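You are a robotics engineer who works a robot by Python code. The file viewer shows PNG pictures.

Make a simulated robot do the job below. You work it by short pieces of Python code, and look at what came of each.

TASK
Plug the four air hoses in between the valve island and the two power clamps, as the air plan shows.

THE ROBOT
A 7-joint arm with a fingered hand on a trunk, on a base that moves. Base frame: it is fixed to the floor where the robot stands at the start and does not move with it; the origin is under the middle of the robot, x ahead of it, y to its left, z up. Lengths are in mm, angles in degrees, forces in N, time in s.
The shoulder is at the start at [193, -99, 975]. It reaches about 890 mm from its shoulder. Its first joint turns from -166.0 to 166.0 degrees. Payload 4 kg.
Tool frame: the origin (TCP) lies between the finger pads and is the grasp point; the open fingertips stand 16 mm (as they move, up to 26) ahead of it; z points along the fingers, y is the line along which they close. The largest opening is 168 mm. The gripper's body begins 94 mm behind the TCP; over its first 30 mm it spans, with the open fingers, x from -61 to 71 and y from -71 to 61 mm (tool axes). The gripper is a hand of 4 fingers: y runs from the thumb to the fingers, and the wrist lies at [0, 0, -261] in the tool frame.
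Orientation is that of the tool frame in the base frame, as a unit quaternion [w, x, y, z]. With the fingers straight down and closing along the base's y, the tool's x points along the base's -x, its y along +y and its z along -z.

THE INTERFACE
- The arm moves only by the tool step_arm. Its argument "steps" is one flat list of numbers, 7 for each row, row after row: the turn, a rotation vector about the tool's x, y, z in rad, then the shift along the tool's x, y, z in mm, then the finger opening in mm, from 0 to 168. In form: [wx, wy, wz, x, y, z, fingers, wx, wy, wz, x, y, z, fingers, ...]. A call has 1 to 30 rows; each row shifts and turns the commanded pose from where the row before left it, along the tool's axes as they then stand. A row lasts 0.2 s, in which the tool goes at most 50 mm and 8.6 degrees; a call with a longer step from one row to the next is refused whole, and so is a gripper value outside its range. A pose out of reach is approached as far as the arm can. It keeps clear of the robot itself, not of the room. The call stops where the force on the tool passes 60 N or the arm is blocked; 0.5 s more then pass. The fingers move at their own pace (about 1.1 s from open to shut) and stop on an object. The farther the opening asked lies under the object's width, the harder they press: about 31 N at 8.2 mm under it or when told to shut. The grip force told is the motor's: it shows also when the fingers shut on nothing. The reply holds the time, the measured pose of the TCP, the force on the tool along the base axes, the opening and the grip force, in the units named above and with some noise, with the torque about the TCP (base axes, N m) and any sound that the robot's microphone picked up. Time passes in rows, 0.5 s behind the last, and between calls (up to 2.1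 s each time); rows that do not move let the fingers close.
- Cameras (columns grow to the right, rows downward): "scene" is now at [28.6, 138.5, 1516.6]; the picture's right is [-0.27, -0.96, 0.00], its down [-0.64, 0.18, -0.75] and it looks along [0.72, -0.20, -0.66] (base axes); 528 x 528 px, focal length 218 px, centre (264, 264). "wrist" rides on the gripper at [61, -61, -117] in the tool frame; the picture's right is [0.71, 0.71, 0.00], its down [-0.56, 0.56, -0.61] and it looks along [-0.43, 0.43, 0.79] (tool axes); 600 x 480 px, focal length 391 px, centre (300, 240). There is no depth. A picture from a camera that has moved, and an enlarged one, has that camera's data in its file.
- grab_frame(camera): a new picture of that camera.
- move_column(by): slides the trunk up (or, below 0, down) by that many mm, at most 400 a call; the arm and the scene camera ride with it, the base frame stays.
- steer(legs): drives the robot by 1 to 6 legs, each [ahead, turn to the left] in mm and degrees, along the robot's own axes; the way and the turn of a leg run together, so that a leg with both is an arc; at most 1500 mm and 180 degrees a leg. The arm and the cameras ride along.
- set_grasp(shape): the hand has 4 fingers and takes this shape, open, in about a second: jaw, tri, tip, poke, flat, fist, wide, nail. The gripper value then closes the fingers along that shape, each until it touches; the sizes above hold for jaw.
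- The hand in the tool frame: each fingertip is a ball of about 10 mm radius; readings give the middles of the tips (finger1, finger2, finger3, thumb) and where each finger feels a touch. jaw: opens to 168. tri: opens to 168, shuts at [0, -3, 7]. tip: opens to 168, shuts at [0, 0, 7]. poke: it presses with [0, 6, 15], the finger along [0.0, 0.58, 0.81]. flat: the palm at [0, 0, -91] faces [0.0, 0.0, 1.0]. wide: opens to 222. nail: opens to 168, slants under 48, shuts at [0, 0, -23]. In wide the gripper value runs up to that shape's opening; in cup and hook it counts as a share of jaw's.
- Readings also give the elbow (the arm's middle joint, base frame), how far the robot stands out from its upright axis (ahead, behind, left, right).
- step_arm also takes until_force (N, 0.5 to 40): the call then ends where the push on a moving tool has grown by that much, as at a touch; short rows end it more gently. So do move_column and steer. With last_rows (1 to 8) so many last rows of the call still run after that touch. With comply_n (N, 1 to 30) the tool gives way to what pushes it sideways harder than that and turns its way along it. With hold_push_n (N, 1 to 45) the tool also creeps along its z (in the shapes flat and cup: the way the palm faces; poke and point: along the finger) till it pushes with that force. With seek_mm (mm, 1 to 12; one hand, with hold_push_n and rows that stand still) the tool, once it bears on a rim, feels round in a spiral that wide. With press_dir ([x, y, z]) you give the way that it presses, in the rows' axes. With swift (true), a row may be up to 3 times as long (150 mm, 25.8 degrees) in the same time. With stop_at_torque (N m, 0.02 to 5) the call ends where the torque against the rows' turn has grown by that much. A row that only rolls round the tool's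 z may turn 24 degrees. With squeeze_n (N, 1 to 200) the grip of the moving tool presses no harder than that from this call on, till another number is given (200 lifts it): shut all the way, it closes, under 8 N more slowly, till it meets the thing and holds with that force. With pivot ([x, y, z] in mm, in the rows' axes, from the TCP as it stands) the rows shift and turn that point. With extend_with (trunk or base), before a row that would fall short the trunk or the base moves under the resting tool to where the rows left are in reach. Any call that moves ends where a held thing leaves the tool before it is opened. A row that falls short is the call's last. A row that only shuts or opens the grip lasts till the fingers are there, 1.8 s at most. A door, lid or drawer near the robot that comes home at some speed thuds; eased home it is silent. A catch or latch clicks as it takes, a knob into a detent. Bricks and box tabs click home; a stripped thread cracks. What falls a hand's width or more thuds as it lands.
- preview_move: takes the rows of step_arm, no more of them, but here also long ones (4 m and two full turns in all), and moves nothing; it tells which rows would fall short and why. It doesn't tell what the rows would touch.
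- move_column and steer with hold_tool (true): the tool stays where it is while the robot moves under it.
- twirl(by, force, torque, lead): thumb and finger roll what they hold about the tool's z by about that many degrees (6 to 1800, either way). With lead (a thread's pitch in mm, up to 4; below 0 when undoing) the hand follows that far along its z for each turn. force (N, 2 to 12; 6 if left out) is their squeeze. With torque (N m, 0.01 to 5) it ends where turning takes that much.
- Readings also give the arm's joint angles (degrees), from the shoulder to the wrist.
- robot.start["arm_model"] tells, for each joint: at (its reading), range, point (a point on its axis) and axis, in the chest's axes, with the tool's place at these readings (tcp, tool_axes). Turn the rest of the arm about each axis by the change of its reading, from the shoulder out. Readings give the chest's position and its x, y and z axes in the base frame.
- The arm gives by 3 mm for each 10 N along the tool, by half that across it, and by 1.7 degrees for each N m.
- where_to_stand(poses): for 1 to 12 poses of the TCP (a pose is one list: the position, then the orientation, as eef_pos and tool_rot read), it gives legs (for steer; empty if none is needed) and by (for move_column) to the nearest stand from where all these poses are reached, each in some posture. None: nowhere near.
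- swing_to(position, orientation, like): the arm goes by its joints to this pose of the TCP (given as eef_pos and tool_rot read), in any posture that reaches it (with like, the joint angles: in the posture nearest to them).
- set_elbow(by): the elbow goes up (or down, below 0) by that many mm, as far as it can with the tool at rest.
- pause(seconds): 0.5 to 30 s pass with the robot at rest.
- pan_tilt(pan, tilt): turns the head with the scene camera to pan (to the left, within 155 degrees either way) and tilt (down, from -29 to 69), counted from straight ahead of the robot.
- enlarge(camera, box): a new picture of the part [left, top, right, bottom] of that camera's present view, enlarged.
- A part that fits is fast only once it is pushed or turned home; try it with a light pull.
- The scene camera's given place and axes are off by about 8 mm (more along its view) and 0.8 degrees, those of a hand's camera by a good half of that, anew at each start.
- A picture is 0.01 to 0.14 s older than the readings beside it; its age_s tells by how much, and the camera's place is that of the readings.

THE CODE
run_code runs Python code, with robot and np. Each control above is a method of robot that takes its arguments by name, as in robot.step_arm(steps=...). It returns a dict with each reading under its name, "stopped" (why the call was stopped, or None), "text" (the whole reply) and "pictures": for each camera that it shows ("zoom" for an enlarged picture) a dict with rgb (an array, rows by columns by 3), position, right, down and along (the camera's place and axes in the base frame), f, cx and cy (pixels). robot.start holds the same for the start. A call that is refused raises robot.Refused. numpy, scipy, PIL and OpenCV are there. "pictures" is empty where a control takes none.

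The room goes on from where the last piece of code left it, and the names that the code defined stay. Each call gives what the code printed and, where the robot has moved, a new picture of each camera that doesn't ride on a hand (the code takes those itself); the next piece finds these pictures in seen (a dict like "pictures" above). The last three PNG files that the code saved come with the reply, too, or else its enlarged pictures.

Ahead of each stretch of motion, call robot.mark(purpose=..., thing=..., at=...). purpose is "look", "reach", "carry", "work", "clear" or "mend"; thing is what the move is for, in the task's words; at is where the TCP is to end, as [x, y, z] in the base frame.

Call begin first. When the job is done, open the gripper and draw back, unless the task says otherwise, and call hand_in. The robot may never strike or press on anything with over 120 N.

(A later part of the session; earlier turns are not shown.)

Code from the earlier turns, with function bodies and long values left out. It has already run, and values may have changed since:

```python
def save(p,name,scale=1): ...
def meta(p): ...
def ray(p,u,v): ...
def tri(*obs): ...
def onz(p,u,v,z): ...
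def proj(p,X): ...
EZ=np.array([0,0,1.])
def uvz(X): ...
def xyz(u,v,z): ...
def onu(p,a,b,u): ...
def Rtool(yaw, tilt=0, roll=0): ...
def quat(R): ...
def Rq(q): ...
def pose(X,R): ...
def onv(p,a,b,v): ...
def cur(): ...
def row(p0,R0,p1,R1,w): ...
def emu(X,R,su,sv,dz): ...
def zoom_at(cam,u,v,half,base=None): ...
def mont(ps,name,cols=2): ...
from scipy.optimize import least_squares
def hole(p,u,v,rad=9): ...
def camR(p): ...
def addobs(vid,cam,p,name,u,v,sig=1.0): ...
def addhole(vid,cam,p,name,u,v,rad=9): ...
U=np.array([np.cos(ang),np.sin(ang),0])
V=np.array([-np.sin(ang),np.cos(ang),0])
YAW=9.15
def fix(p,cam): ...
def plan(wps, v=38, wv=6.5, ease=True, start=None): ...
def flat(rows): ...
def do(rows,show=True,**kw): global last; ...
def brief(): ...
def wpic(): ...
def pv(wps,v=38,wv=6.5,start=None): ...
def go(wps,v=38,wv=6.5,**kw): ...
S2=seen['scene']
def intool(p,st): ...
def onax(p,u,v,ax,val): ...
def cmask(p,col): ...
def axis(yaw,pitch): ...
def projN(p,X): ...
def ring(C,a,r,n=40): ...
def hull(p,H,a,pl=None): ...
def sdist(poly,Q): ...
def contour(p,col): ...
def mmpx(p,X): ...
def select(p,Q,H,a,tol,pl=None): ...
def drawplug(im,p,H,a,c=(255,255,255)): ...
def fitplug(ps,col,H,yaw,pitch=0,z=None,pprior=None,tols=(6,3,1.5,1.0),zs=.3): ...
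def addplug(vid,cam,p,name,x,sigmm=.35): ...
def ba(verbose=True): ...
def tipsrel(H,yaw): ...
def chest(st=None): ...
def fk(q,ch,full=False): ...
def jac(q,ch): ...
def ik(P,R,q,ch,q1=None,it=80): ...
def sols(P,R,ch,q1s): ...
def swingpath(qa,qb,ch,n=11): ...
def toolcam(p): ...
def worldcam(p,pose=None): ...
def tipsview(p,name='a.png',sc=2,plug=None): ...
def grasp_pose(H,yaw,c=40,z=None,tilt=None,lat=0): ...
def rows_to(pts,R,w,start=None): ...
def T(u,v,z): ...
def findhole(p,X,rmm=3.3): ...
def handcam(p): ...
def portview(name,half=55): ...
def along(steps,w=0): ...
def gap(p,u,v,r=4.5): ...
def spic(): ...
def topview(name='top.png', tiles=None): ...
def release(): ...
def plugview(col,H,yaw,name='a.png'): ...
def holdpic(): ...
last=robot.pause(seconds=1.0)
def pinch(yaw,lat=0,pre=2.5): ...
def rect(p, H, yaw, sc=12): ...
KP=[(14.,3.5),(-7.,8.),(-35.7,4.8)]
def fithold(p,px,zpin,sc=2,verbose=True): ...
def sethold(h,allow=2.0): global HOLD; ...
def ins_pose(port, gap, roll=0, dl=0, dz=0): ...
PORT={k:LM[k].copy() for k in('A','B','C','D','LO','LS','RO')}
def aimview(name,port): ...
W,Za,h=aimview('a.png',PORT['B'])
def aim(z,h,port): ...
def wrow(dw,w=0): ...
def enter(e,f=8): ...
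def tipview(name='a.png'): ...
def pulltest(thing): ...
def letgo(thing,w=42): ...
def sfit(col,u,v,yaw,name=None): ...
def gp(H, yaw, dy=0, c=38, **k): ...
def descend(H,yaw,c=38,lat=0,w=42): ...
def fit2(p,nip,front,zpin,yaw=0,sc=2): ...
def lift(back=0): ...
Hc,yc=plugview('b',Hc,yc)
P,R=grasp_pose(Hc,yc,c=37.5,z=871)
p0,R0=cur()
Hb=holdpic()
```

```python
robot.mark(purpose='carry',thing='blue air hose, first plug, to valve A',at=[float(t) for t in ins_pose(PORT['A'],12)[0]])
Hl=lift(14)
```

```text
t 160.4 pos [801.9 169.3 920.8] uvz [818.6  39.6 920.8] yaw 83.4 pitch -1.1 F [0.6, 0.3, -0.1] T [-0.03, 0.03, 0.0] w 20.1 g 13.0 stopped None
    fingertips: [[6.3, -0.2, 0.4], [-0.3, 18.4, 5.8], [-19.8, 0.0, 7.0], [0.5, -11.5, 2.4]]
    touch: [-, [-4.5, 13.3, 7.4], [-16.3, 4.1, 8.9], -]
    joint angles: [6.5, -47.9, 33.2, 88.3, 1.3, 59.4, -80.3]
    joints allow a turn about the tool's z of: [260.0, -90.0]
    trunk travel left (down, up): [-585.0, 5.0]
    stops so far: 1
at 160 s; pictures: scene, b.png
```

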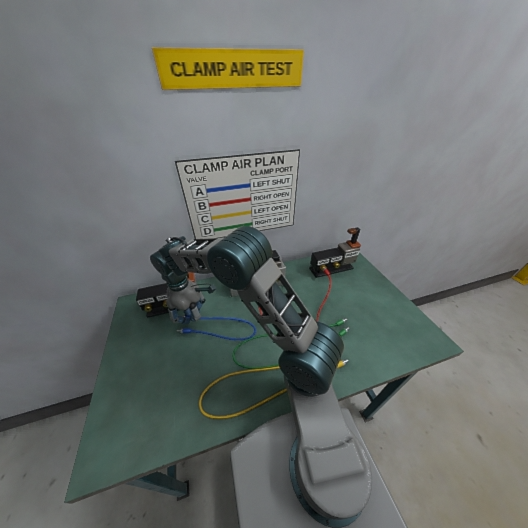

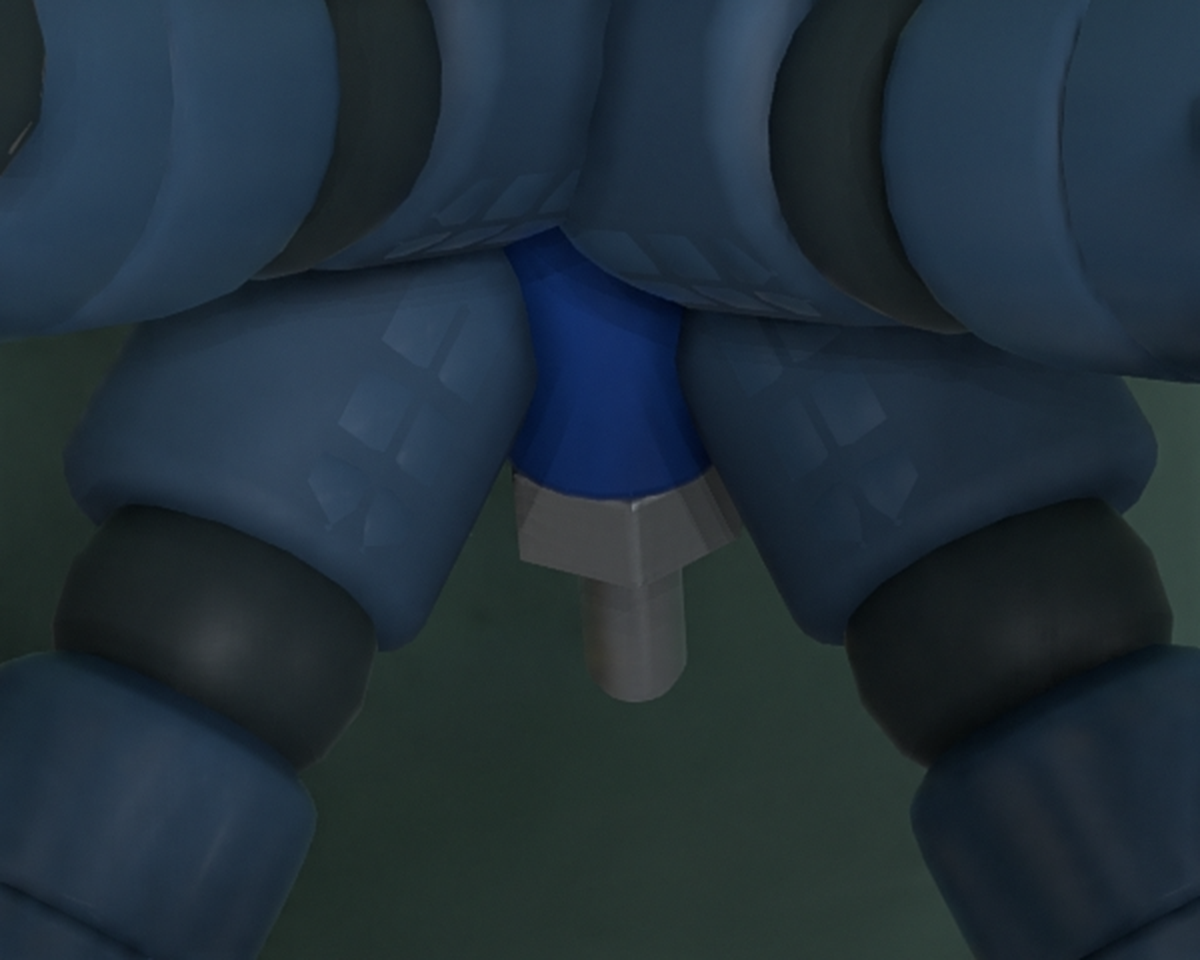

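```python
def hold2(p,nip,front,zpin,sc=2):
    q=handcam(p)
    def res(x):
        a=axis(x[3],x[4]);up=axis(x[3],x[4]+90);pts=np.array([x[:3]+a*s+up*r for s,r in KP[:2]])
        return np.concatenate([(projN(q,pts)-np.array([nip,front])/sc).ravel(),[(x[2]+a[2]/a[0]*(13.5-x[0])-zpin)/.1]])
    x=least_squares(res,[38,0,-9,0,0]).x
    # the two-point fit reads about 1.3 deg high; slide the tip along its ray to suit
    tip=x[:3]+15*axis(x[3],x[4]);d=tip-q['position'];d/=np.linalg.norm(d);tip=tip+d*(.85/-d[2])
    a=axis(x[3],x[4]-1.3);h=dict(H=tip-15*a,yaw=x[3],pitch=x[4]-1.3);print('H',h['H'],'yaw %.1f pitch %.1f'%(h['yaw'],h['pitch']),'tip',tip);return h
hold2(Za,(602,604),(588,413),-10.4)
h3=hold2(Hl,(636,702),(620,498),-10.8)
sethold(h3,3.0)
GW=15
def wrow(dw,w=None):
    R0=cur()[1];return [0,0,0,*(R0.T@dw),GW if w is None else w]
P,R=ins_pose(PORT['A'],5);print(uvz(P))
go([(T(805,-10,952),Rtool(60,-2),GW),(T(808,-110,950),Rtool(22,-3),GW),(P-U*16+[0,0,1],R,GW),(P-U*7,R,GW)],v=24,wv=6.5,show=False)
do([wrow(U*3),wrow(U*2.5),wrow(U*1.5),wrow(U*0)])
W,Za,h=aimview('a.png',PORT['A']);print(h,proj(worldcam(Za),PORT['A']));save(W,'b.png');e=aim(Za,h,PORT['A'])
```

```text
H [38.   2.  -8.4] yaw 3.6 pitch 4.8 tip [52.9  3.  -7.1]
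H [33.5  1.3 -8.9] yaw 3.7 pitch 6.0 tip [48.4  2.2 -7.3]
[ 840.7 -151.   931.4]
t 164.8 pos [855.2 -15.2 933.2] uvz [ 841.9 -151.   933.2] yaw 5.7 pitch -3.3 F [-0.4, -0.2, 0.1] T [0.0, 0.02, 0.04] w 20.1 g 11.9 stopped None
    fingertips: [[6.3, -0.2, 0.4], [-0.1, 17.7, 5.4], [-19.8, 0.0, 7.0], [0.5, -11.5, 2.4]]
    touch: [-, [-4.6, 14.0, 7.1], [-15.8, 4.0, 9.3], -]
    joint angles: [16.7, -34.5, 23.8, 101.0, -1.6, 58.3, -23.8]
    joints allow a turn about the tool's z of: [210.0, -150.0]
    trunk travel left (down, up): [-585.0, 5.0]
    stops so far: 1
(np.float64(300.92366613840466), np.float64(316.6299524564184), 1893) [297.5 300.4]
hole-port [1.6 0.4 1.7] hole-tip (u,v,z) [5.4 0.1 0.1]
at 165 s; pictures: scene, a.png, b.png
```

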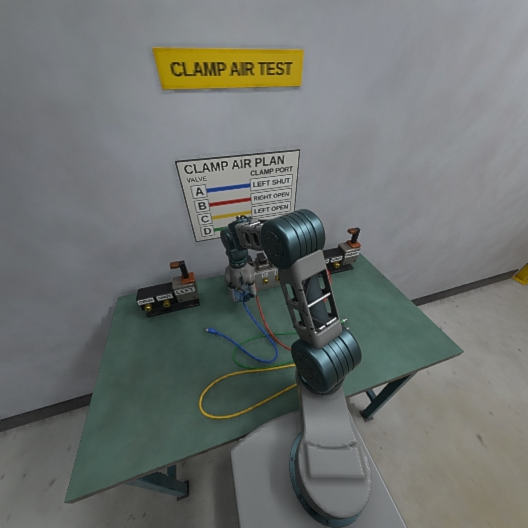

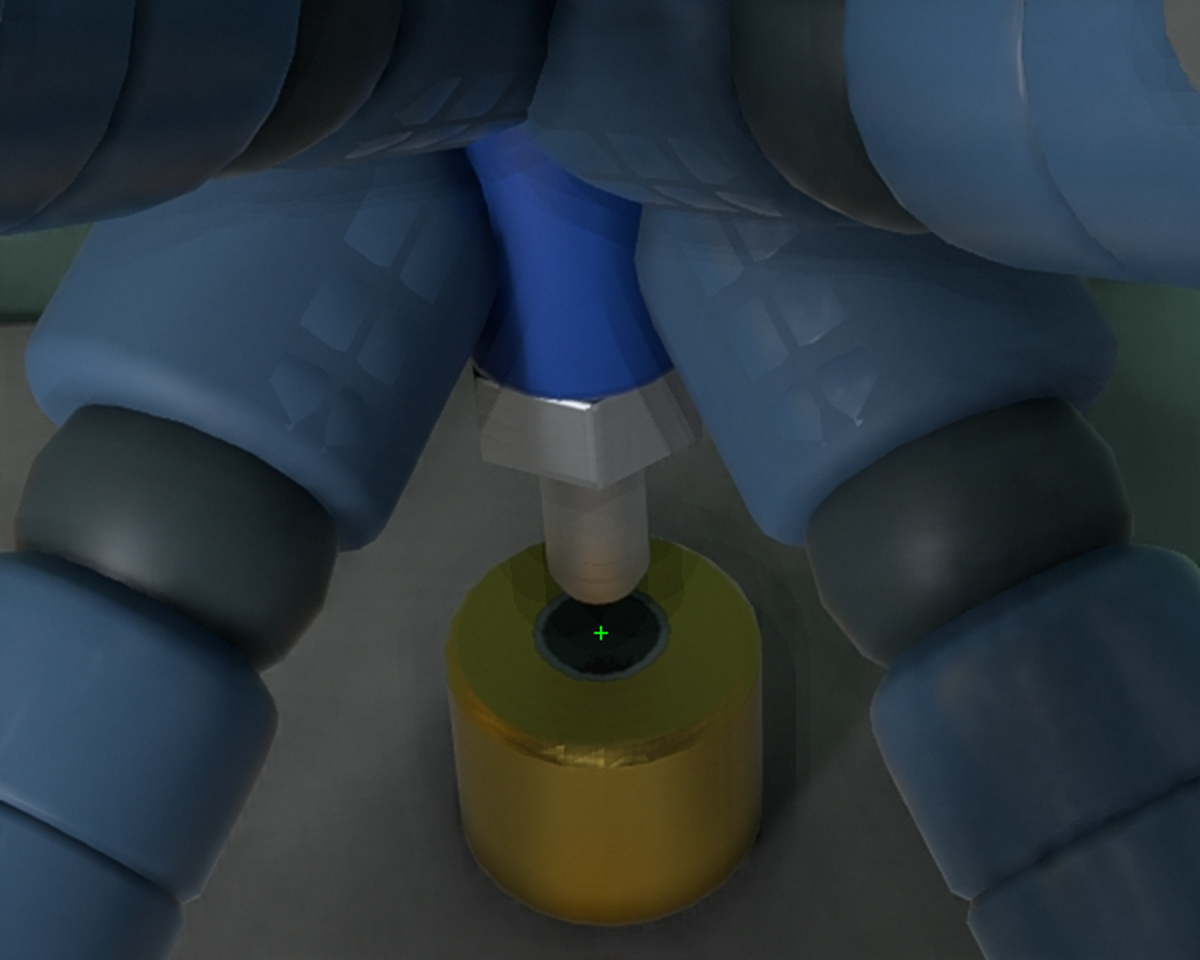

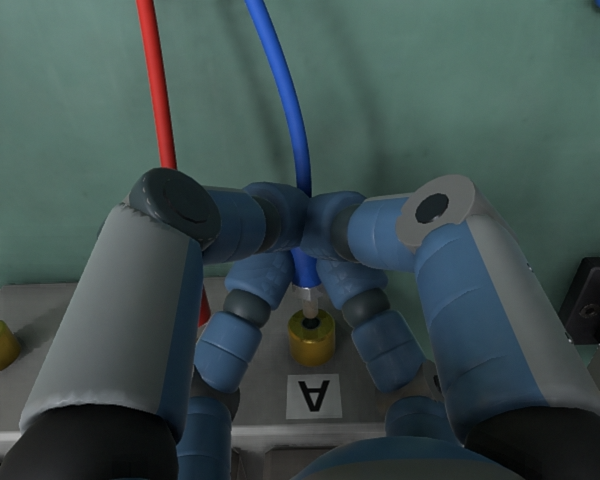

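```python
def push_in(e,port,thing):
    robot.mark(purpose='work',thing=thing,at=[float(t) for t in cur()[0]+U*(e[0]+15)])
    u0=cur()[0]@U;c=V*e[1]+EZ*e[2]
    n=int(np.ceil((e[0]+9)/1.8))
    do([wrow(c+U*1)]+[wrow(U*1.8)]*n,until_force=11)
    depth=cur()[0]@U-u0-e[0];print('depth %.1f'%depth);return depth
def home(depth):
    f0=-np.dot(last['ft_force'],U);n=int(np.ceil((15-depth+ (32-f0)*.5+3-6)/1.4))
    do([wrow(U*2)]*3+[wrow(U*1.4)]*n,until_force=float(np.clip(31-f0,15,30)));return 'snap' in last['text']
d=push_in(e,PORT['A'],'blue air hose plug into valve A')
if d>4: print('snap',home(d))
zz=tipview()
```

```text
t 166.9 pos [865.8 -14.1 931.6] uvz [ 852.5 -151.6  931.6] yaw 5.7 pitch -3.6 F [-8.9, -2.0, 0.6] T [-0.05, 0.04, -0.01] w 19.6 g 17.9 stopped None
    fingertips: [[5.4, 0.0, 0.6], [-0.1, 17.7, 5.4], [-19.8, 0.0, 7.0], [0.5, -10.3, 2.4]]
    touch: [-, [-4.7, 15.5, 7.3], [-16.4, 4.3, 8.9], -]
    joint angles: [16.0, -33.1, 26.3, 97.5, -1.6, 59.7, -24.6]
    joints allow a turn about the tool's z of: [210.0, -150.0]
    trunk travel left (down, up): [-585.0, 5.0]
    stops so far: 1
depth 5.3
t 169.8 pos [872.3 -13.1 932. ] uvz [ 859.1 -151.6  932. ] yaw 5.7 pitch -4.2 F [-8.0, -1.0, 3.2] T [-0.03, 0.1, -0.04] w 18.7 g 17.4 stopped stopped in row 12: the force on the tool changed by as much as was asked; the commanded pose now lies on the row's line, as far along as the tool got
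    fingertips: [[5.4, 0.0, 0.6], [0.5, 17.8, 5.9], [-19.8, 0.0, 7.0], [-0.3, -9.0, 1.8]]
    touch: [-, [-4.8, 12.8, 7.6], [-15.5, 4.1, 8.6], -]
    joint angles: [15.4, -31.7, 27.7, 95.1, -2.3, 61.3, -24.6]
    joints allow a turn about the tool's z of: [210.0, -150.0]
    trunk travel left (down, up): [-585.0, 5.0]
    stops so far: 1
    stopped in row 12: the force on the tool changed by as much as was asked; the commanded pose now lies on the row's line, as far along as the tool got
snap False
tip uvz [ 906.9 -152.3  921.2]
at 170 s; pictures: scene, a.png
```

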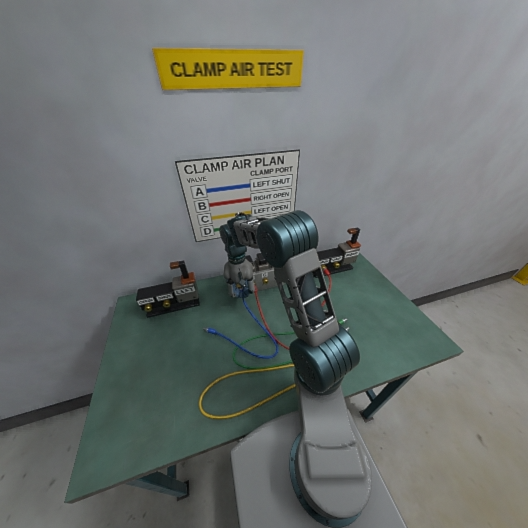

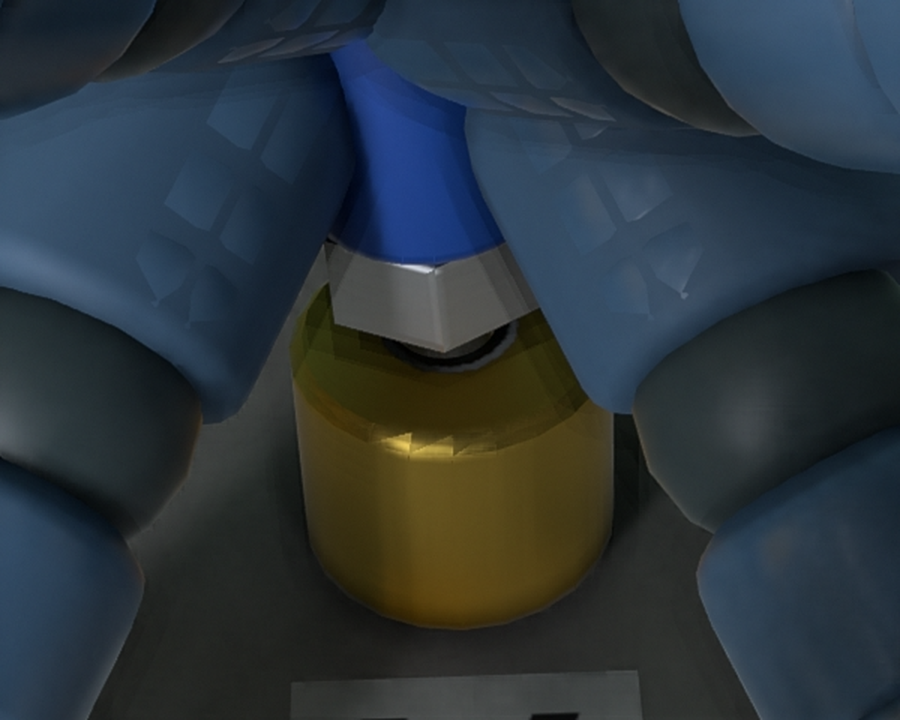

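```python
p0,R0=cur();z=zoom_at('scene',*proj(fix(S2,'scene'),p0+U*30+[0,0,20]),24);save(z,'a.png',1.8)
W=wpic();save(W,'b.png',2)
hold2(zz,(445,470),(430,265),-10.8,1.5)
```

```text
H [32.1  1.1 -8.6] yaw 3.6 pitch 7.4 tip [47.   2.  -6.7]
at 170 s; pictures: a.png, b.png
```

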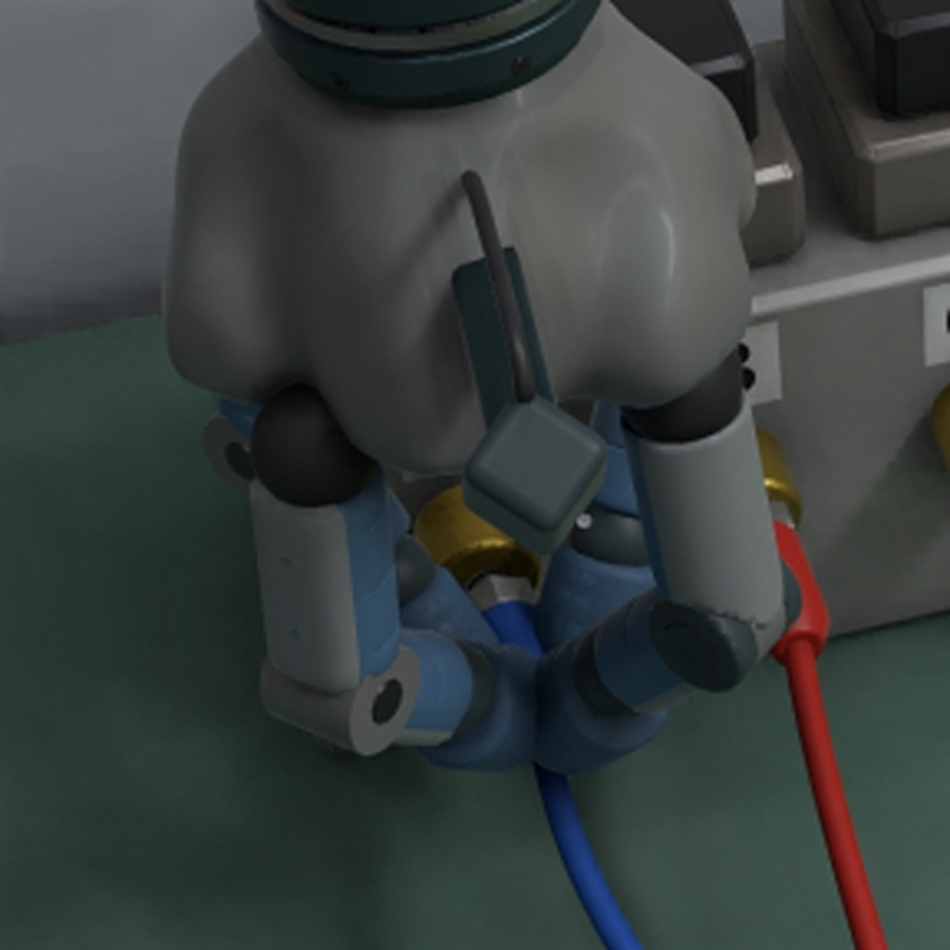

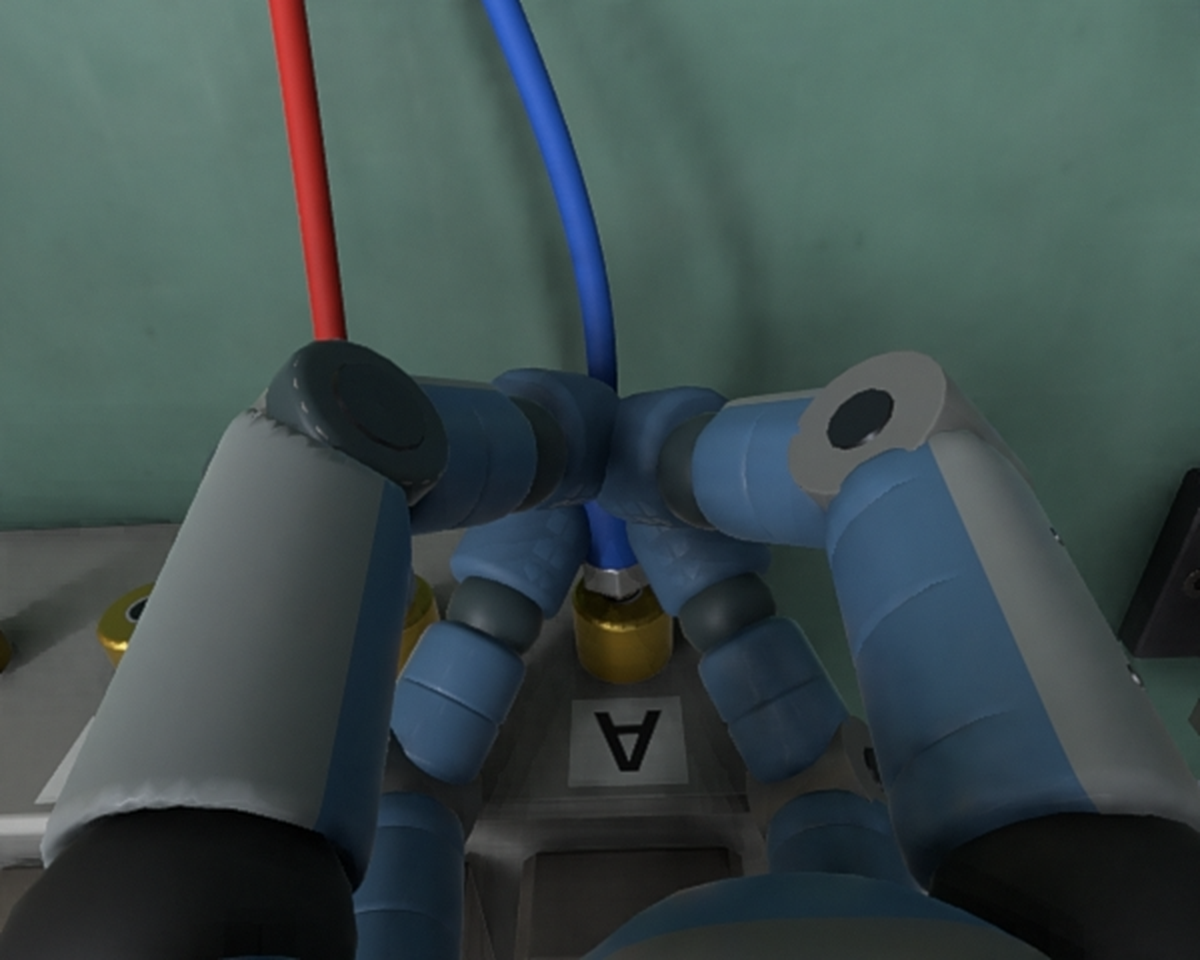

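```python
robot.mark(purpose='mend',thing='grip on the blue plug in valve A',at=[float(t) for t in T(851,-152,930)])
do([wrow(-U*3,34),wrow(0*U,34)],show=False)
p0,R0=cur();P=T(851,-152,929.6);R=Rtool(YAW,0)
rows=plan([(P,R,34)],v=3,wv=2.5,ease=False);do(rows+[[0]*6+[34]])
zz=holdpic();save(zz,'a.png',2)
```

```text
t 171.7 pos [866.2 -14.7 930.2] uvz [ 852.8 -152.3  930.2] yaw 8.7 pitch -0.3 F [0.0, 0.0, 0.3] T [0.02, -0.03, 0.0] w 33.7 g 0.2 stopped None
    fingertips: [[25.7, 0.0, 7.2], [-0.3, 26.6, 7.8], [-26.0, 0.3, 7.1], [-0.5, -26.1, 6.9]]
    joint angles: [17.0, -35.6, 23.8, 101.8, 0.7, 54.9, -28.0]
    joints allow a turn about the tool's z of: [210.0, -150.0]
    trunk travel left (down, up): [-585.0, 5.0]
    stops so far: 1
at 172 s; pictures: scene, a.png
```

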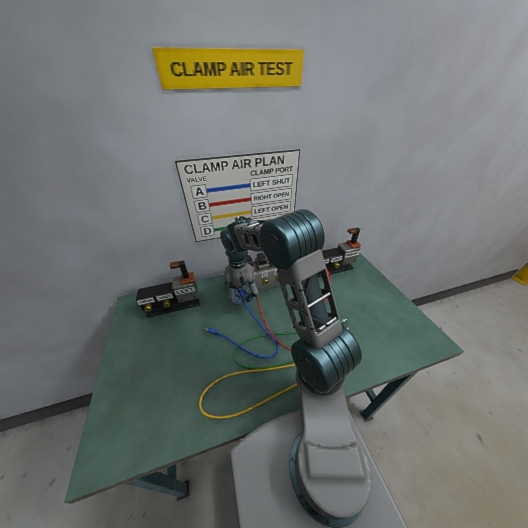

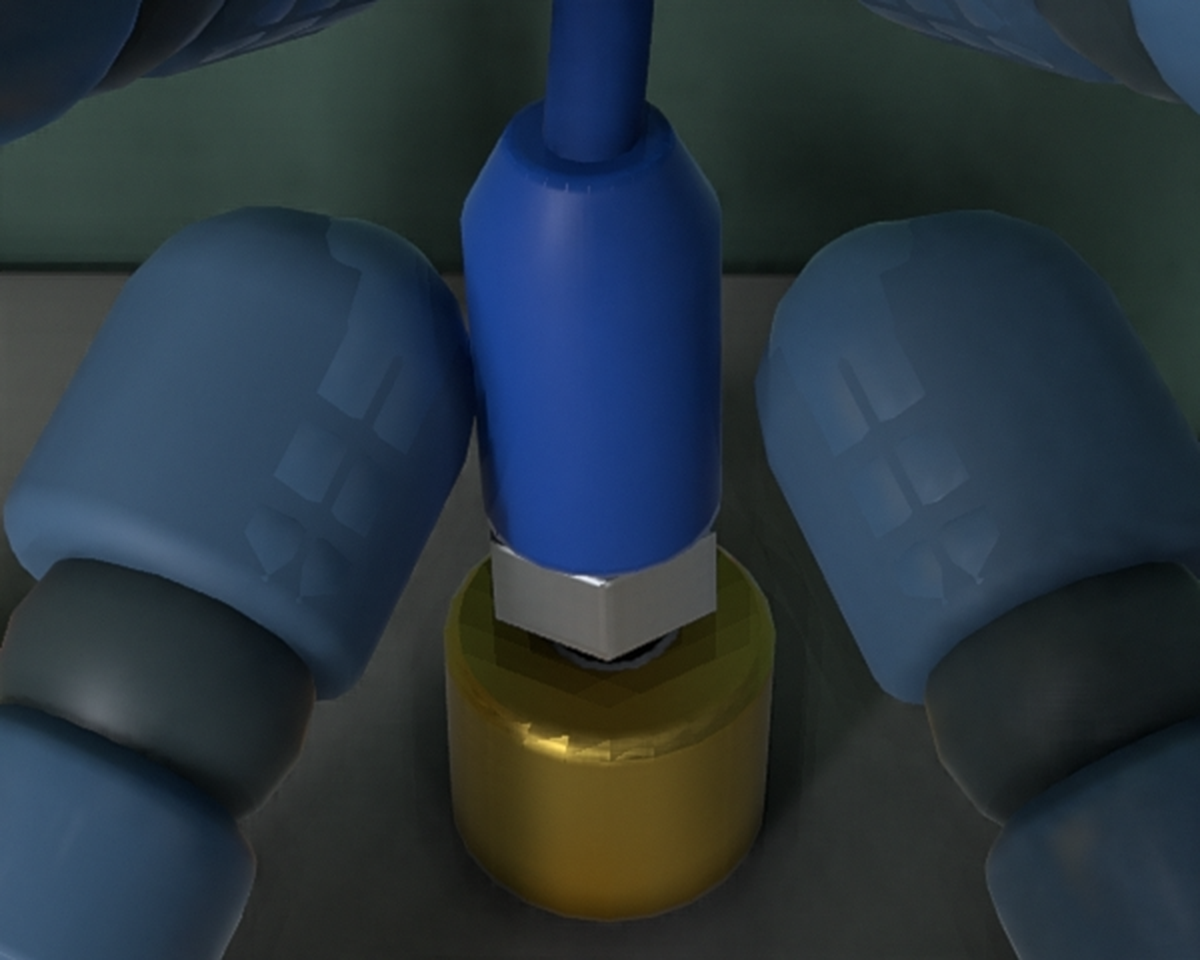

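```python
GW=0
do([wrow(-V*1.2-EZ*.5)]+[[0]*6+[0]]*10,squeeze_n=18)
zz=holdpic();save(zz,'b.png',1.5)
if last['grasp_force']>12:
    robot.mark(purpose='work',thing='blue air hose plug into valve A',at=[float(t) for t in cur()[0]+U*5])
    do([wrow(U*2)]*5+[wrow(U*1.4)]*12,until_force=35)
    zz=holdpic();save(zz,'a.png',1.5)
```

```text
t 174.4 pos [864.9 -16.2 927. ] uvz [ 851.3 -153.5  927. ] yaw 8.7 pitch -0.4 F [-1.7, -0.6, -0.6] T [-0.04, 0.05, 0.03] w 10.2 g 17.6 stopped None
    mean force: [-1.87, -0.19, 0.56]
    fingertips: [[12.1, 0.4, 7.6], [-0.7, 19.5, 5.1], [-21.0, -0.1, 6.1], [0.0, -12.7, 8.5]]
    touch: [-, [-4.4, 15.1, 6.2], [-16.2, 3.9, 7.0], -]
    joint angles: [17.0, -35.5, 24.0, 101.8, 0.6, 54.9, -28.0]
    joints allow a turn about the tool's z of: [210.0, -150.0]
    trunk travel left (down, up): [-585.0, 5.0]
    stops so far: 1
t 178.1 pos [870.4 -13.6 927.3] uvz [ 857.2 -151.8  927.3] yaw 9.4 pitch -1.9 F [-11.5, -1.5, 5.1] T [0.0, -0.01, -0.05] w 10.2 g 18.2 stopped stopped in row 16: the force on the tool changed by as much as was asked; the commanded pose now lies on the row's line, as far along as the tool got
    fingertips: [[12.1, 0.4, 7.6], [-0.7, 19.5, 5.1], [-20.0, -0.1, 4.1], [0.0, -12.7, 8.5]]
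    touch: [-, [-4.0, 15.3, 5.4], [-16.1, 4.3, 6.1], -]
    joint angles: [16.1, -33.7, 26.4, 98.2, -0.1, 57.6, -28.8]
    joints allow a turn about the tool's z of: [210.0, -150.0]
    trunk travel left (down, up): [-585.0, 5.0]
    heard: snap
    stops so far: 1
    stopped in row 16: the force on the tool changed by as much as was asked; the commanded pose now lies on the row's line, as far along as the tool got
at 178 s; pictures: scene, b.png, a.png
```

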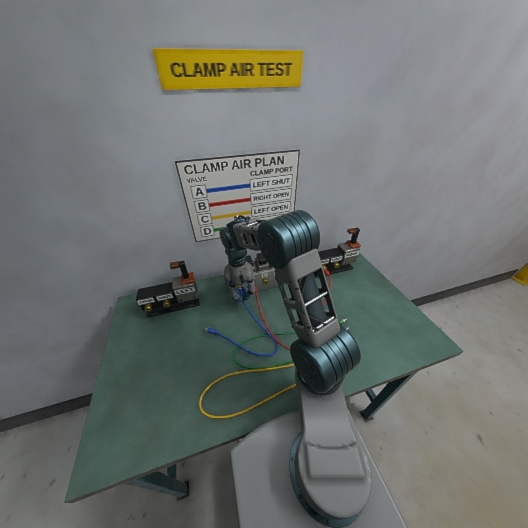

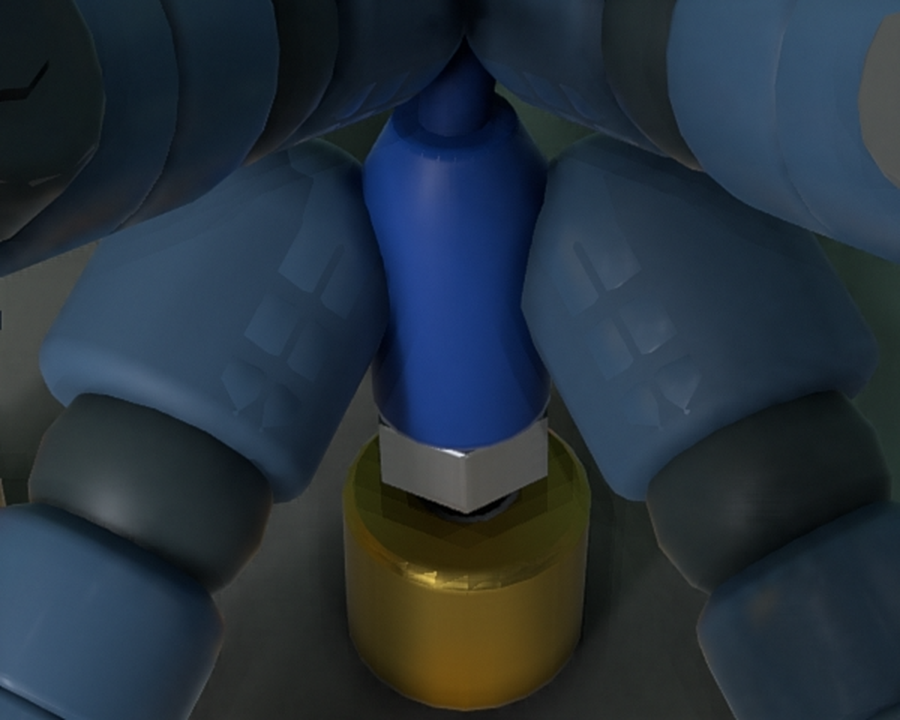

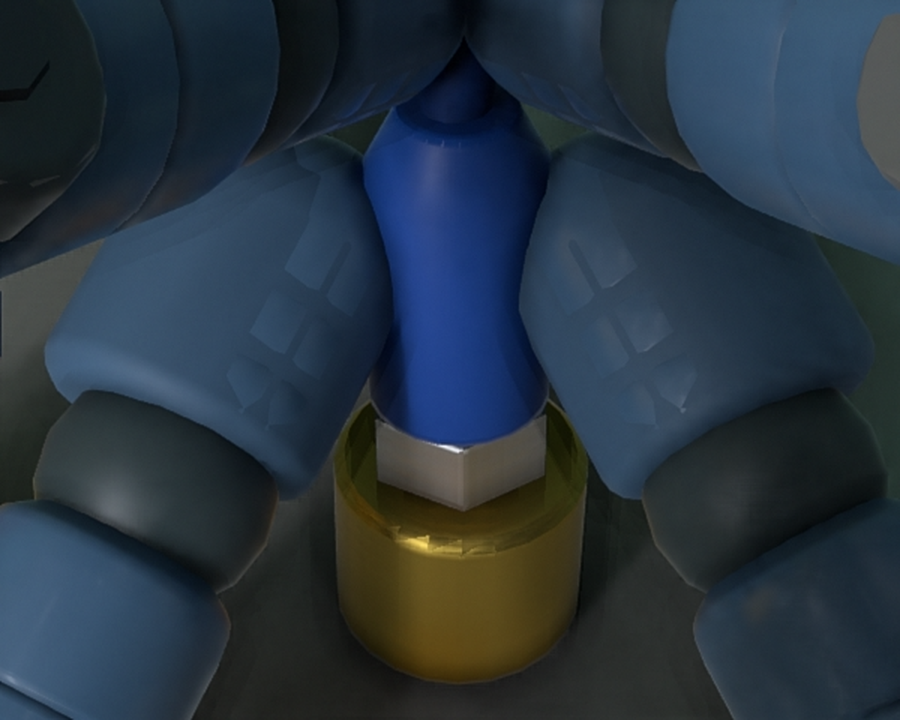

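```python
if pulltest('the blue plug in valve A'):
    letgo('blue air hose plug in valve A',40);save(wpic(),'b.png');topview()
```

```text
t 179.6 pos [868.3 -14.9 927.5] uvz [ 854.9 -152.8  927.5] yaw 9.2 pitch -1.1 F [6.1, 2.6, 3.7] T [0.01, -0.08, 0.02] w 10.3 g 18.2 stopped None
    mean force: [6.73, 2.31, 3.89]
    fingertips: [[12.1, 0.4, 7.6], [-0.7, 19.5, 5.1], [-21.6, 0.0, 5.0], [0.0, -12.7, 8.5]]
    touch: [-, [-5.6, 15.0, 6.0], [-16.1, 3.7, 6.4], -]
    joint angles: [16.6, -34.5, 25.0, 100.2, 0.1, 56.0, -28.6]
    joints allow a turn about the tool's z of: [210.0, -150.0]
    trunk travel left (down, up): [-585.0, 5.0]
    stops so far: 1
pull 6.4 N, moved -2.3 mm
t 181.9 pos [853.6 -17.3 958.8] uvz [ 840.  -152.8  958.8] yaw 9.1 pitch -1.9 F [0.3, -0.9, 0.3] T [0.03, -0.04, -0.01] w 39.5 g 0.1 stopped None
    fingertips: [[30.1, 0.0, 7.1], [0.0, 30.0, 7.2], [-30.0, 0.2, 7.9], [-0.6, -30.0, 6.9]]
    joint angles: [16.4, -34.9, 20.0, 100.8, 0.1, 61.1, -28.0]
    joints allow a turn about the tool's z of: [210.0, -150.0]
    trunk travel left (down, up): [-585.0, 5.0]
    stops so far: 1
at 182 s; pictures: scene, b.png, top.png
```

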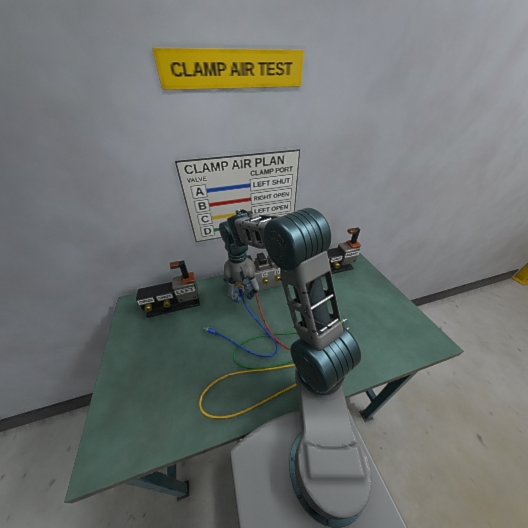

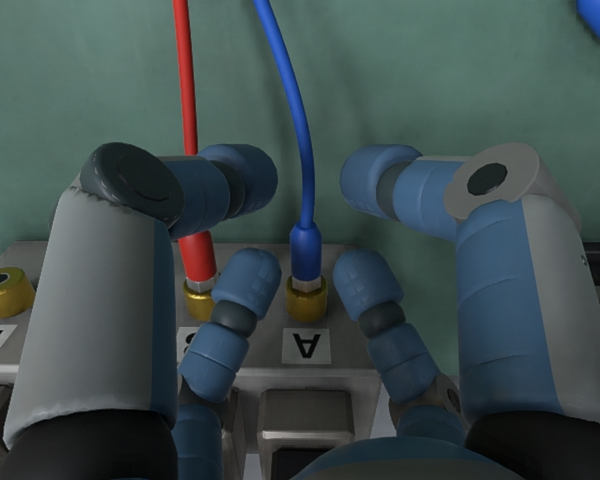

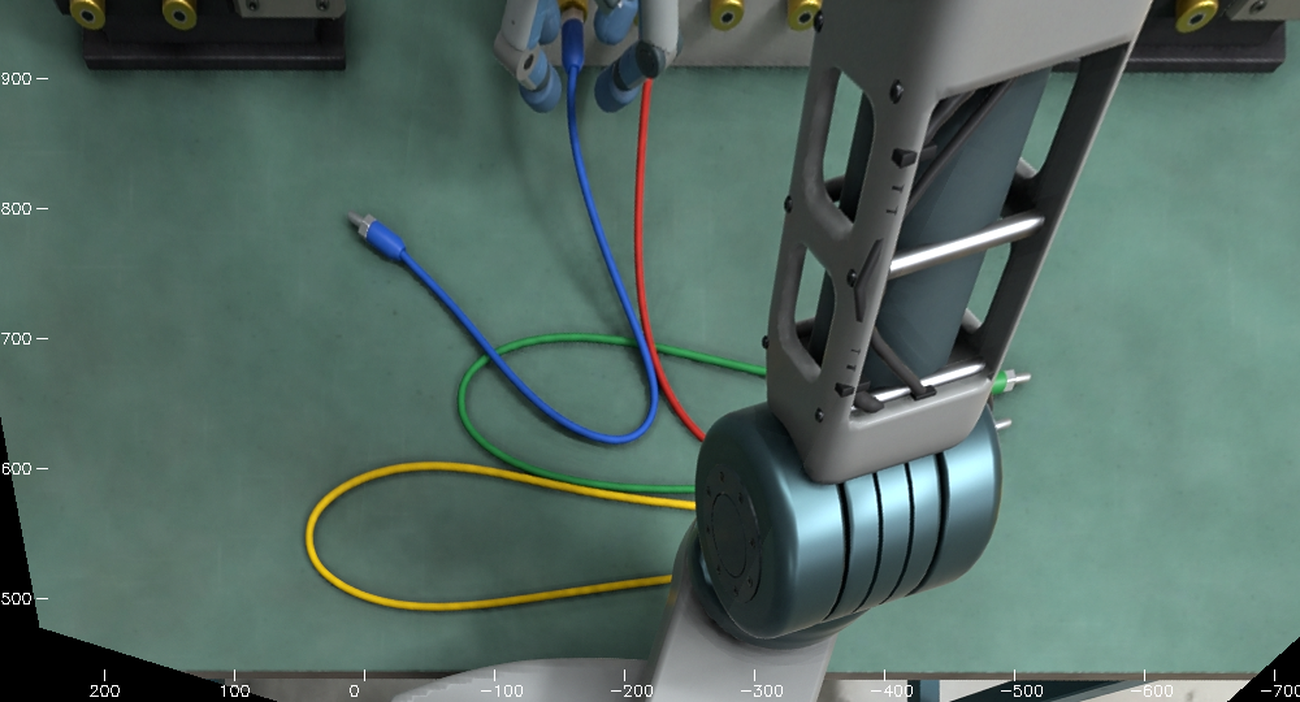

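```python
TILT=0
Hc,yc=sfit('b',787,0,61,'c.png')
P,R=grasp_pose(Hc,yc,c=40.5,z=897)
robot.mark(purpose='reach',thing='blue air hose, second plug',at=[float(t) for t in P-[0,0,25]])
go([(T(800,-100,958),Rtool(30),40),(P+T(3,-12,22),Rtool(yc-4),40),(P,R,40)],v=26,wv=7,show=False)
Hc,yc=plugview('b',Hc,yc,'b.png')
def descend(H,yaw,c=40.5,lat=0,w=40):
    P,R=grasp_pose(H,yaw,c=c,z=871,lat=lat);p0,_=cur();h=p0[2]-P[2]
    hs=[k for k in(h*.85,h*.55) if k>9]+[8,4.5,2.5,1.2,0,-1,-2,-3,-4,-5,-6]
    do(rows_to([P+[0,0,k] for k in hs],R,w),until_force=4);tipsrel(H,yaw)
def pinch(pre=2.5,w=14):
    global GW;GW=w
    p0,R0=cur();do([row(p0,R0,p0-[0,0,pre],R0,w)]+[[0]*6+[w]]*10,squeeze_n=18)
    if last['grasp_force']<17: do([[0]*6+[w]]*3)
    return last['grasp_force']
descend(Hc,yc)
if cur()[0][2]<881.5:
    g=pinch();zgrip=cur()[0][2];Hb=holdpic();save(Hb,'a.png',2)
```

```text
b [774.8 124.1 868.   62.   -0. ] 11.9 [230] [784.7  -0.7 868. ]
plug [774.4 124.1 868.   62.3  -0. ] 10.2 [350] moved [-0.5 -0.  -0. ]
t 187.1 pos [756.7  86.7 877. ] uvz [760.9 -34.7 877. ] yaw 62.6 pitch -0.3 F [0.9, -0.1, 1.3] T [0.01, -0.03, -0.01] w 39.5 g 0.0 stopped stopped in row 11: the force on the tool changed by as much as was asked; the commanded pose now lies on the row's line, as far along as the tool got
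    fingertips: [[30.1, 0.0, 7.1], [0.0, 30.0, 7.2], [-29.1, -0.6, 6.8], [-0.6, -30.0, 6.9]]
    touch: [-, -, [-31.1, 3.1, 17.6], -]
    joint angles: [11.9, -51.3, 23.3, 114.7, 0.2, 42.3, -60.5]
    joints allow a turn about the tool's z of: [250.0, -110.0]
    trunk travel left (down, up): [-585.0, 5.0]
    stops so far: 1
    stopped in row 11: the force on the tool changed by as much as was asked; the commanded pose now lies on the row's line, as far along as the tool got
f1 rearL s 62.7 lat 19.4 dz 2.0
f2 frontL s 20.2 lat 19.6 dz 1.7
f3 frontR s 21.1 lat -22.6 dz 2.2
th rearR s 62.0 lat -23.5 dz 2.3
t 189.4 pos [757.2  87.8 876.1] uvz [761.5 -33.7 876.1] yaw 62.6 pitch -0.1 F [0.7, 0.2, 4.2] T [0.02, -0.1, -0.01] w 24.1 g 17.9 stopped None
    mean force: [1.45, 0.65, 4.02]
    fingertips: [[7.5, 0.1, 0.2], [0.9, 18.4, 4.8], [-20.1, 0.0, 6.3], [-0.2, -10.9, 1.2]]
    touch: [-, [-5.0, 14.2, 6.4], [-15.8, 4.4, 8.7], -]
    joint angles: [11.8, -51.4, 23.5, 114.8, 0.3, 41.8, -60.4]
    joints allow a turn about the tool's z of: [250.0, -110.0]
    trunk travel left (down, up): [-585.0, 5.0]
    stops so far: 1
at 189 s; pictures: scene, c.png, b.png, a.png
```

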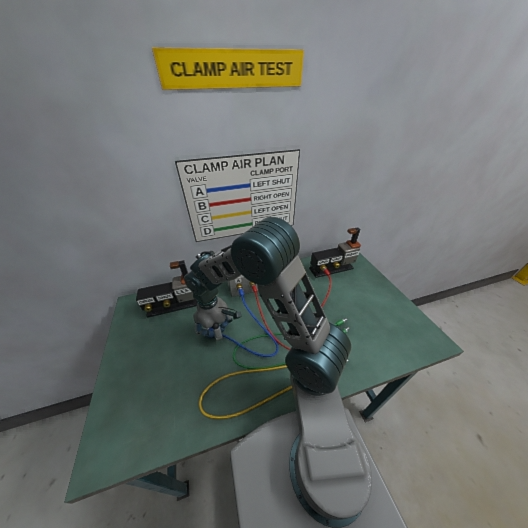

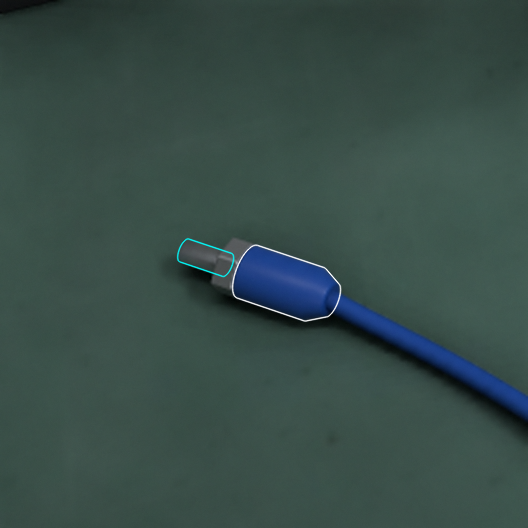

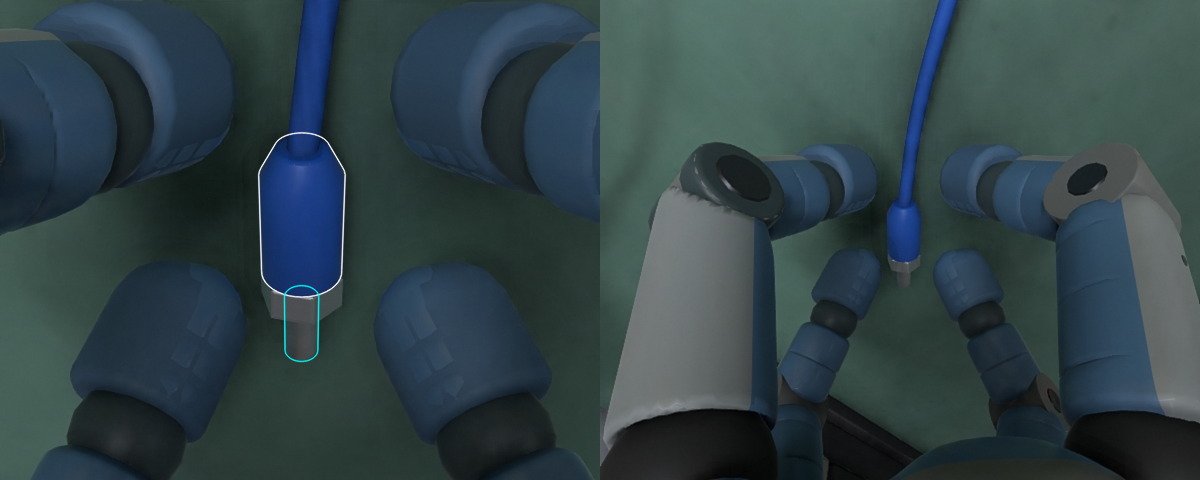

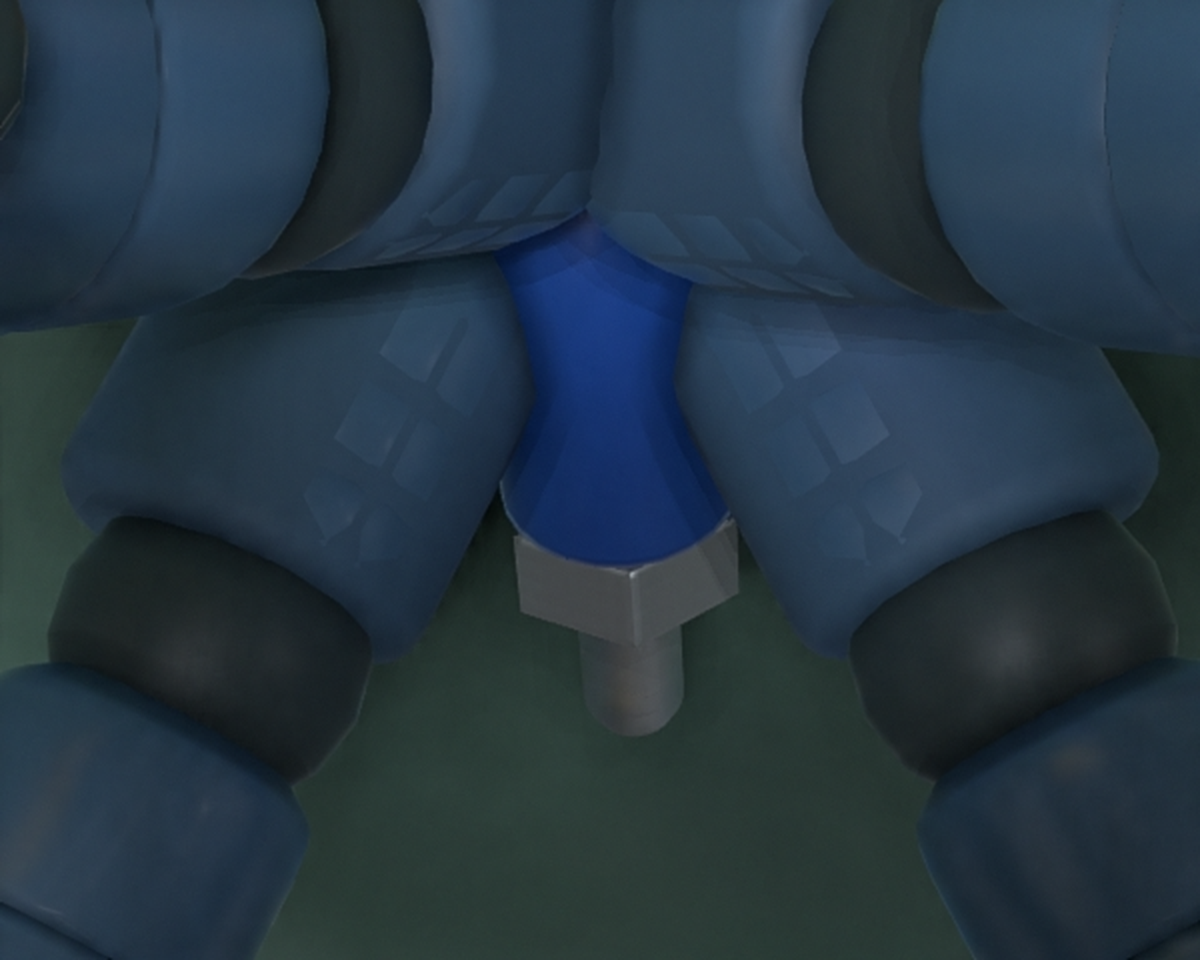

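```python
def lift(back=0):
    p0,R0=cur()
    do(rows_to([p0+[0,0,k]-U*back*max(k-12,0)/33 for k in(2,5,11,20,32,45)],R0,GW))
    z=holdpic();save(z,'b.png',2);return z
robot.mark(purpose='carry',thing='blue air hose, second plug, to LEFT SHUT',at=[float(t) for t in ins_pose(PORT['LS'],5)[0]])
Hl=lift(0)
```

```text
t 191.1 pos [756.   85.6 920.1] uvz [760.  -35.7 920.1] yaw 62.7 pitch -0.5 F [-0.2, 0.9, -0.6] T [-0.01, -0.06, 0.01] w 24.0 g 17.5 stopped None
    fingertips: [[7.5, 0.1, 0.2], [0.9, 18.4, 4.8], [-20.1, 0.0, 6.3], [-0.2, -10.9, 1.2]]
    touch: [-, [-4.5, 14.0, 6.7], [-16.1, 3.9, 7.5], -]
    joint angles: [11.6, -51.0, 17.5, 113.3, 0.2, 49.5, -60.6]
    joints allow a turn about the tool's z of: [250.0, -110.0]
    trunk travel left (down, up): [-585.0, 5.0]
    stops so far: 1
at 191 s; pictures: scene, b.png
```

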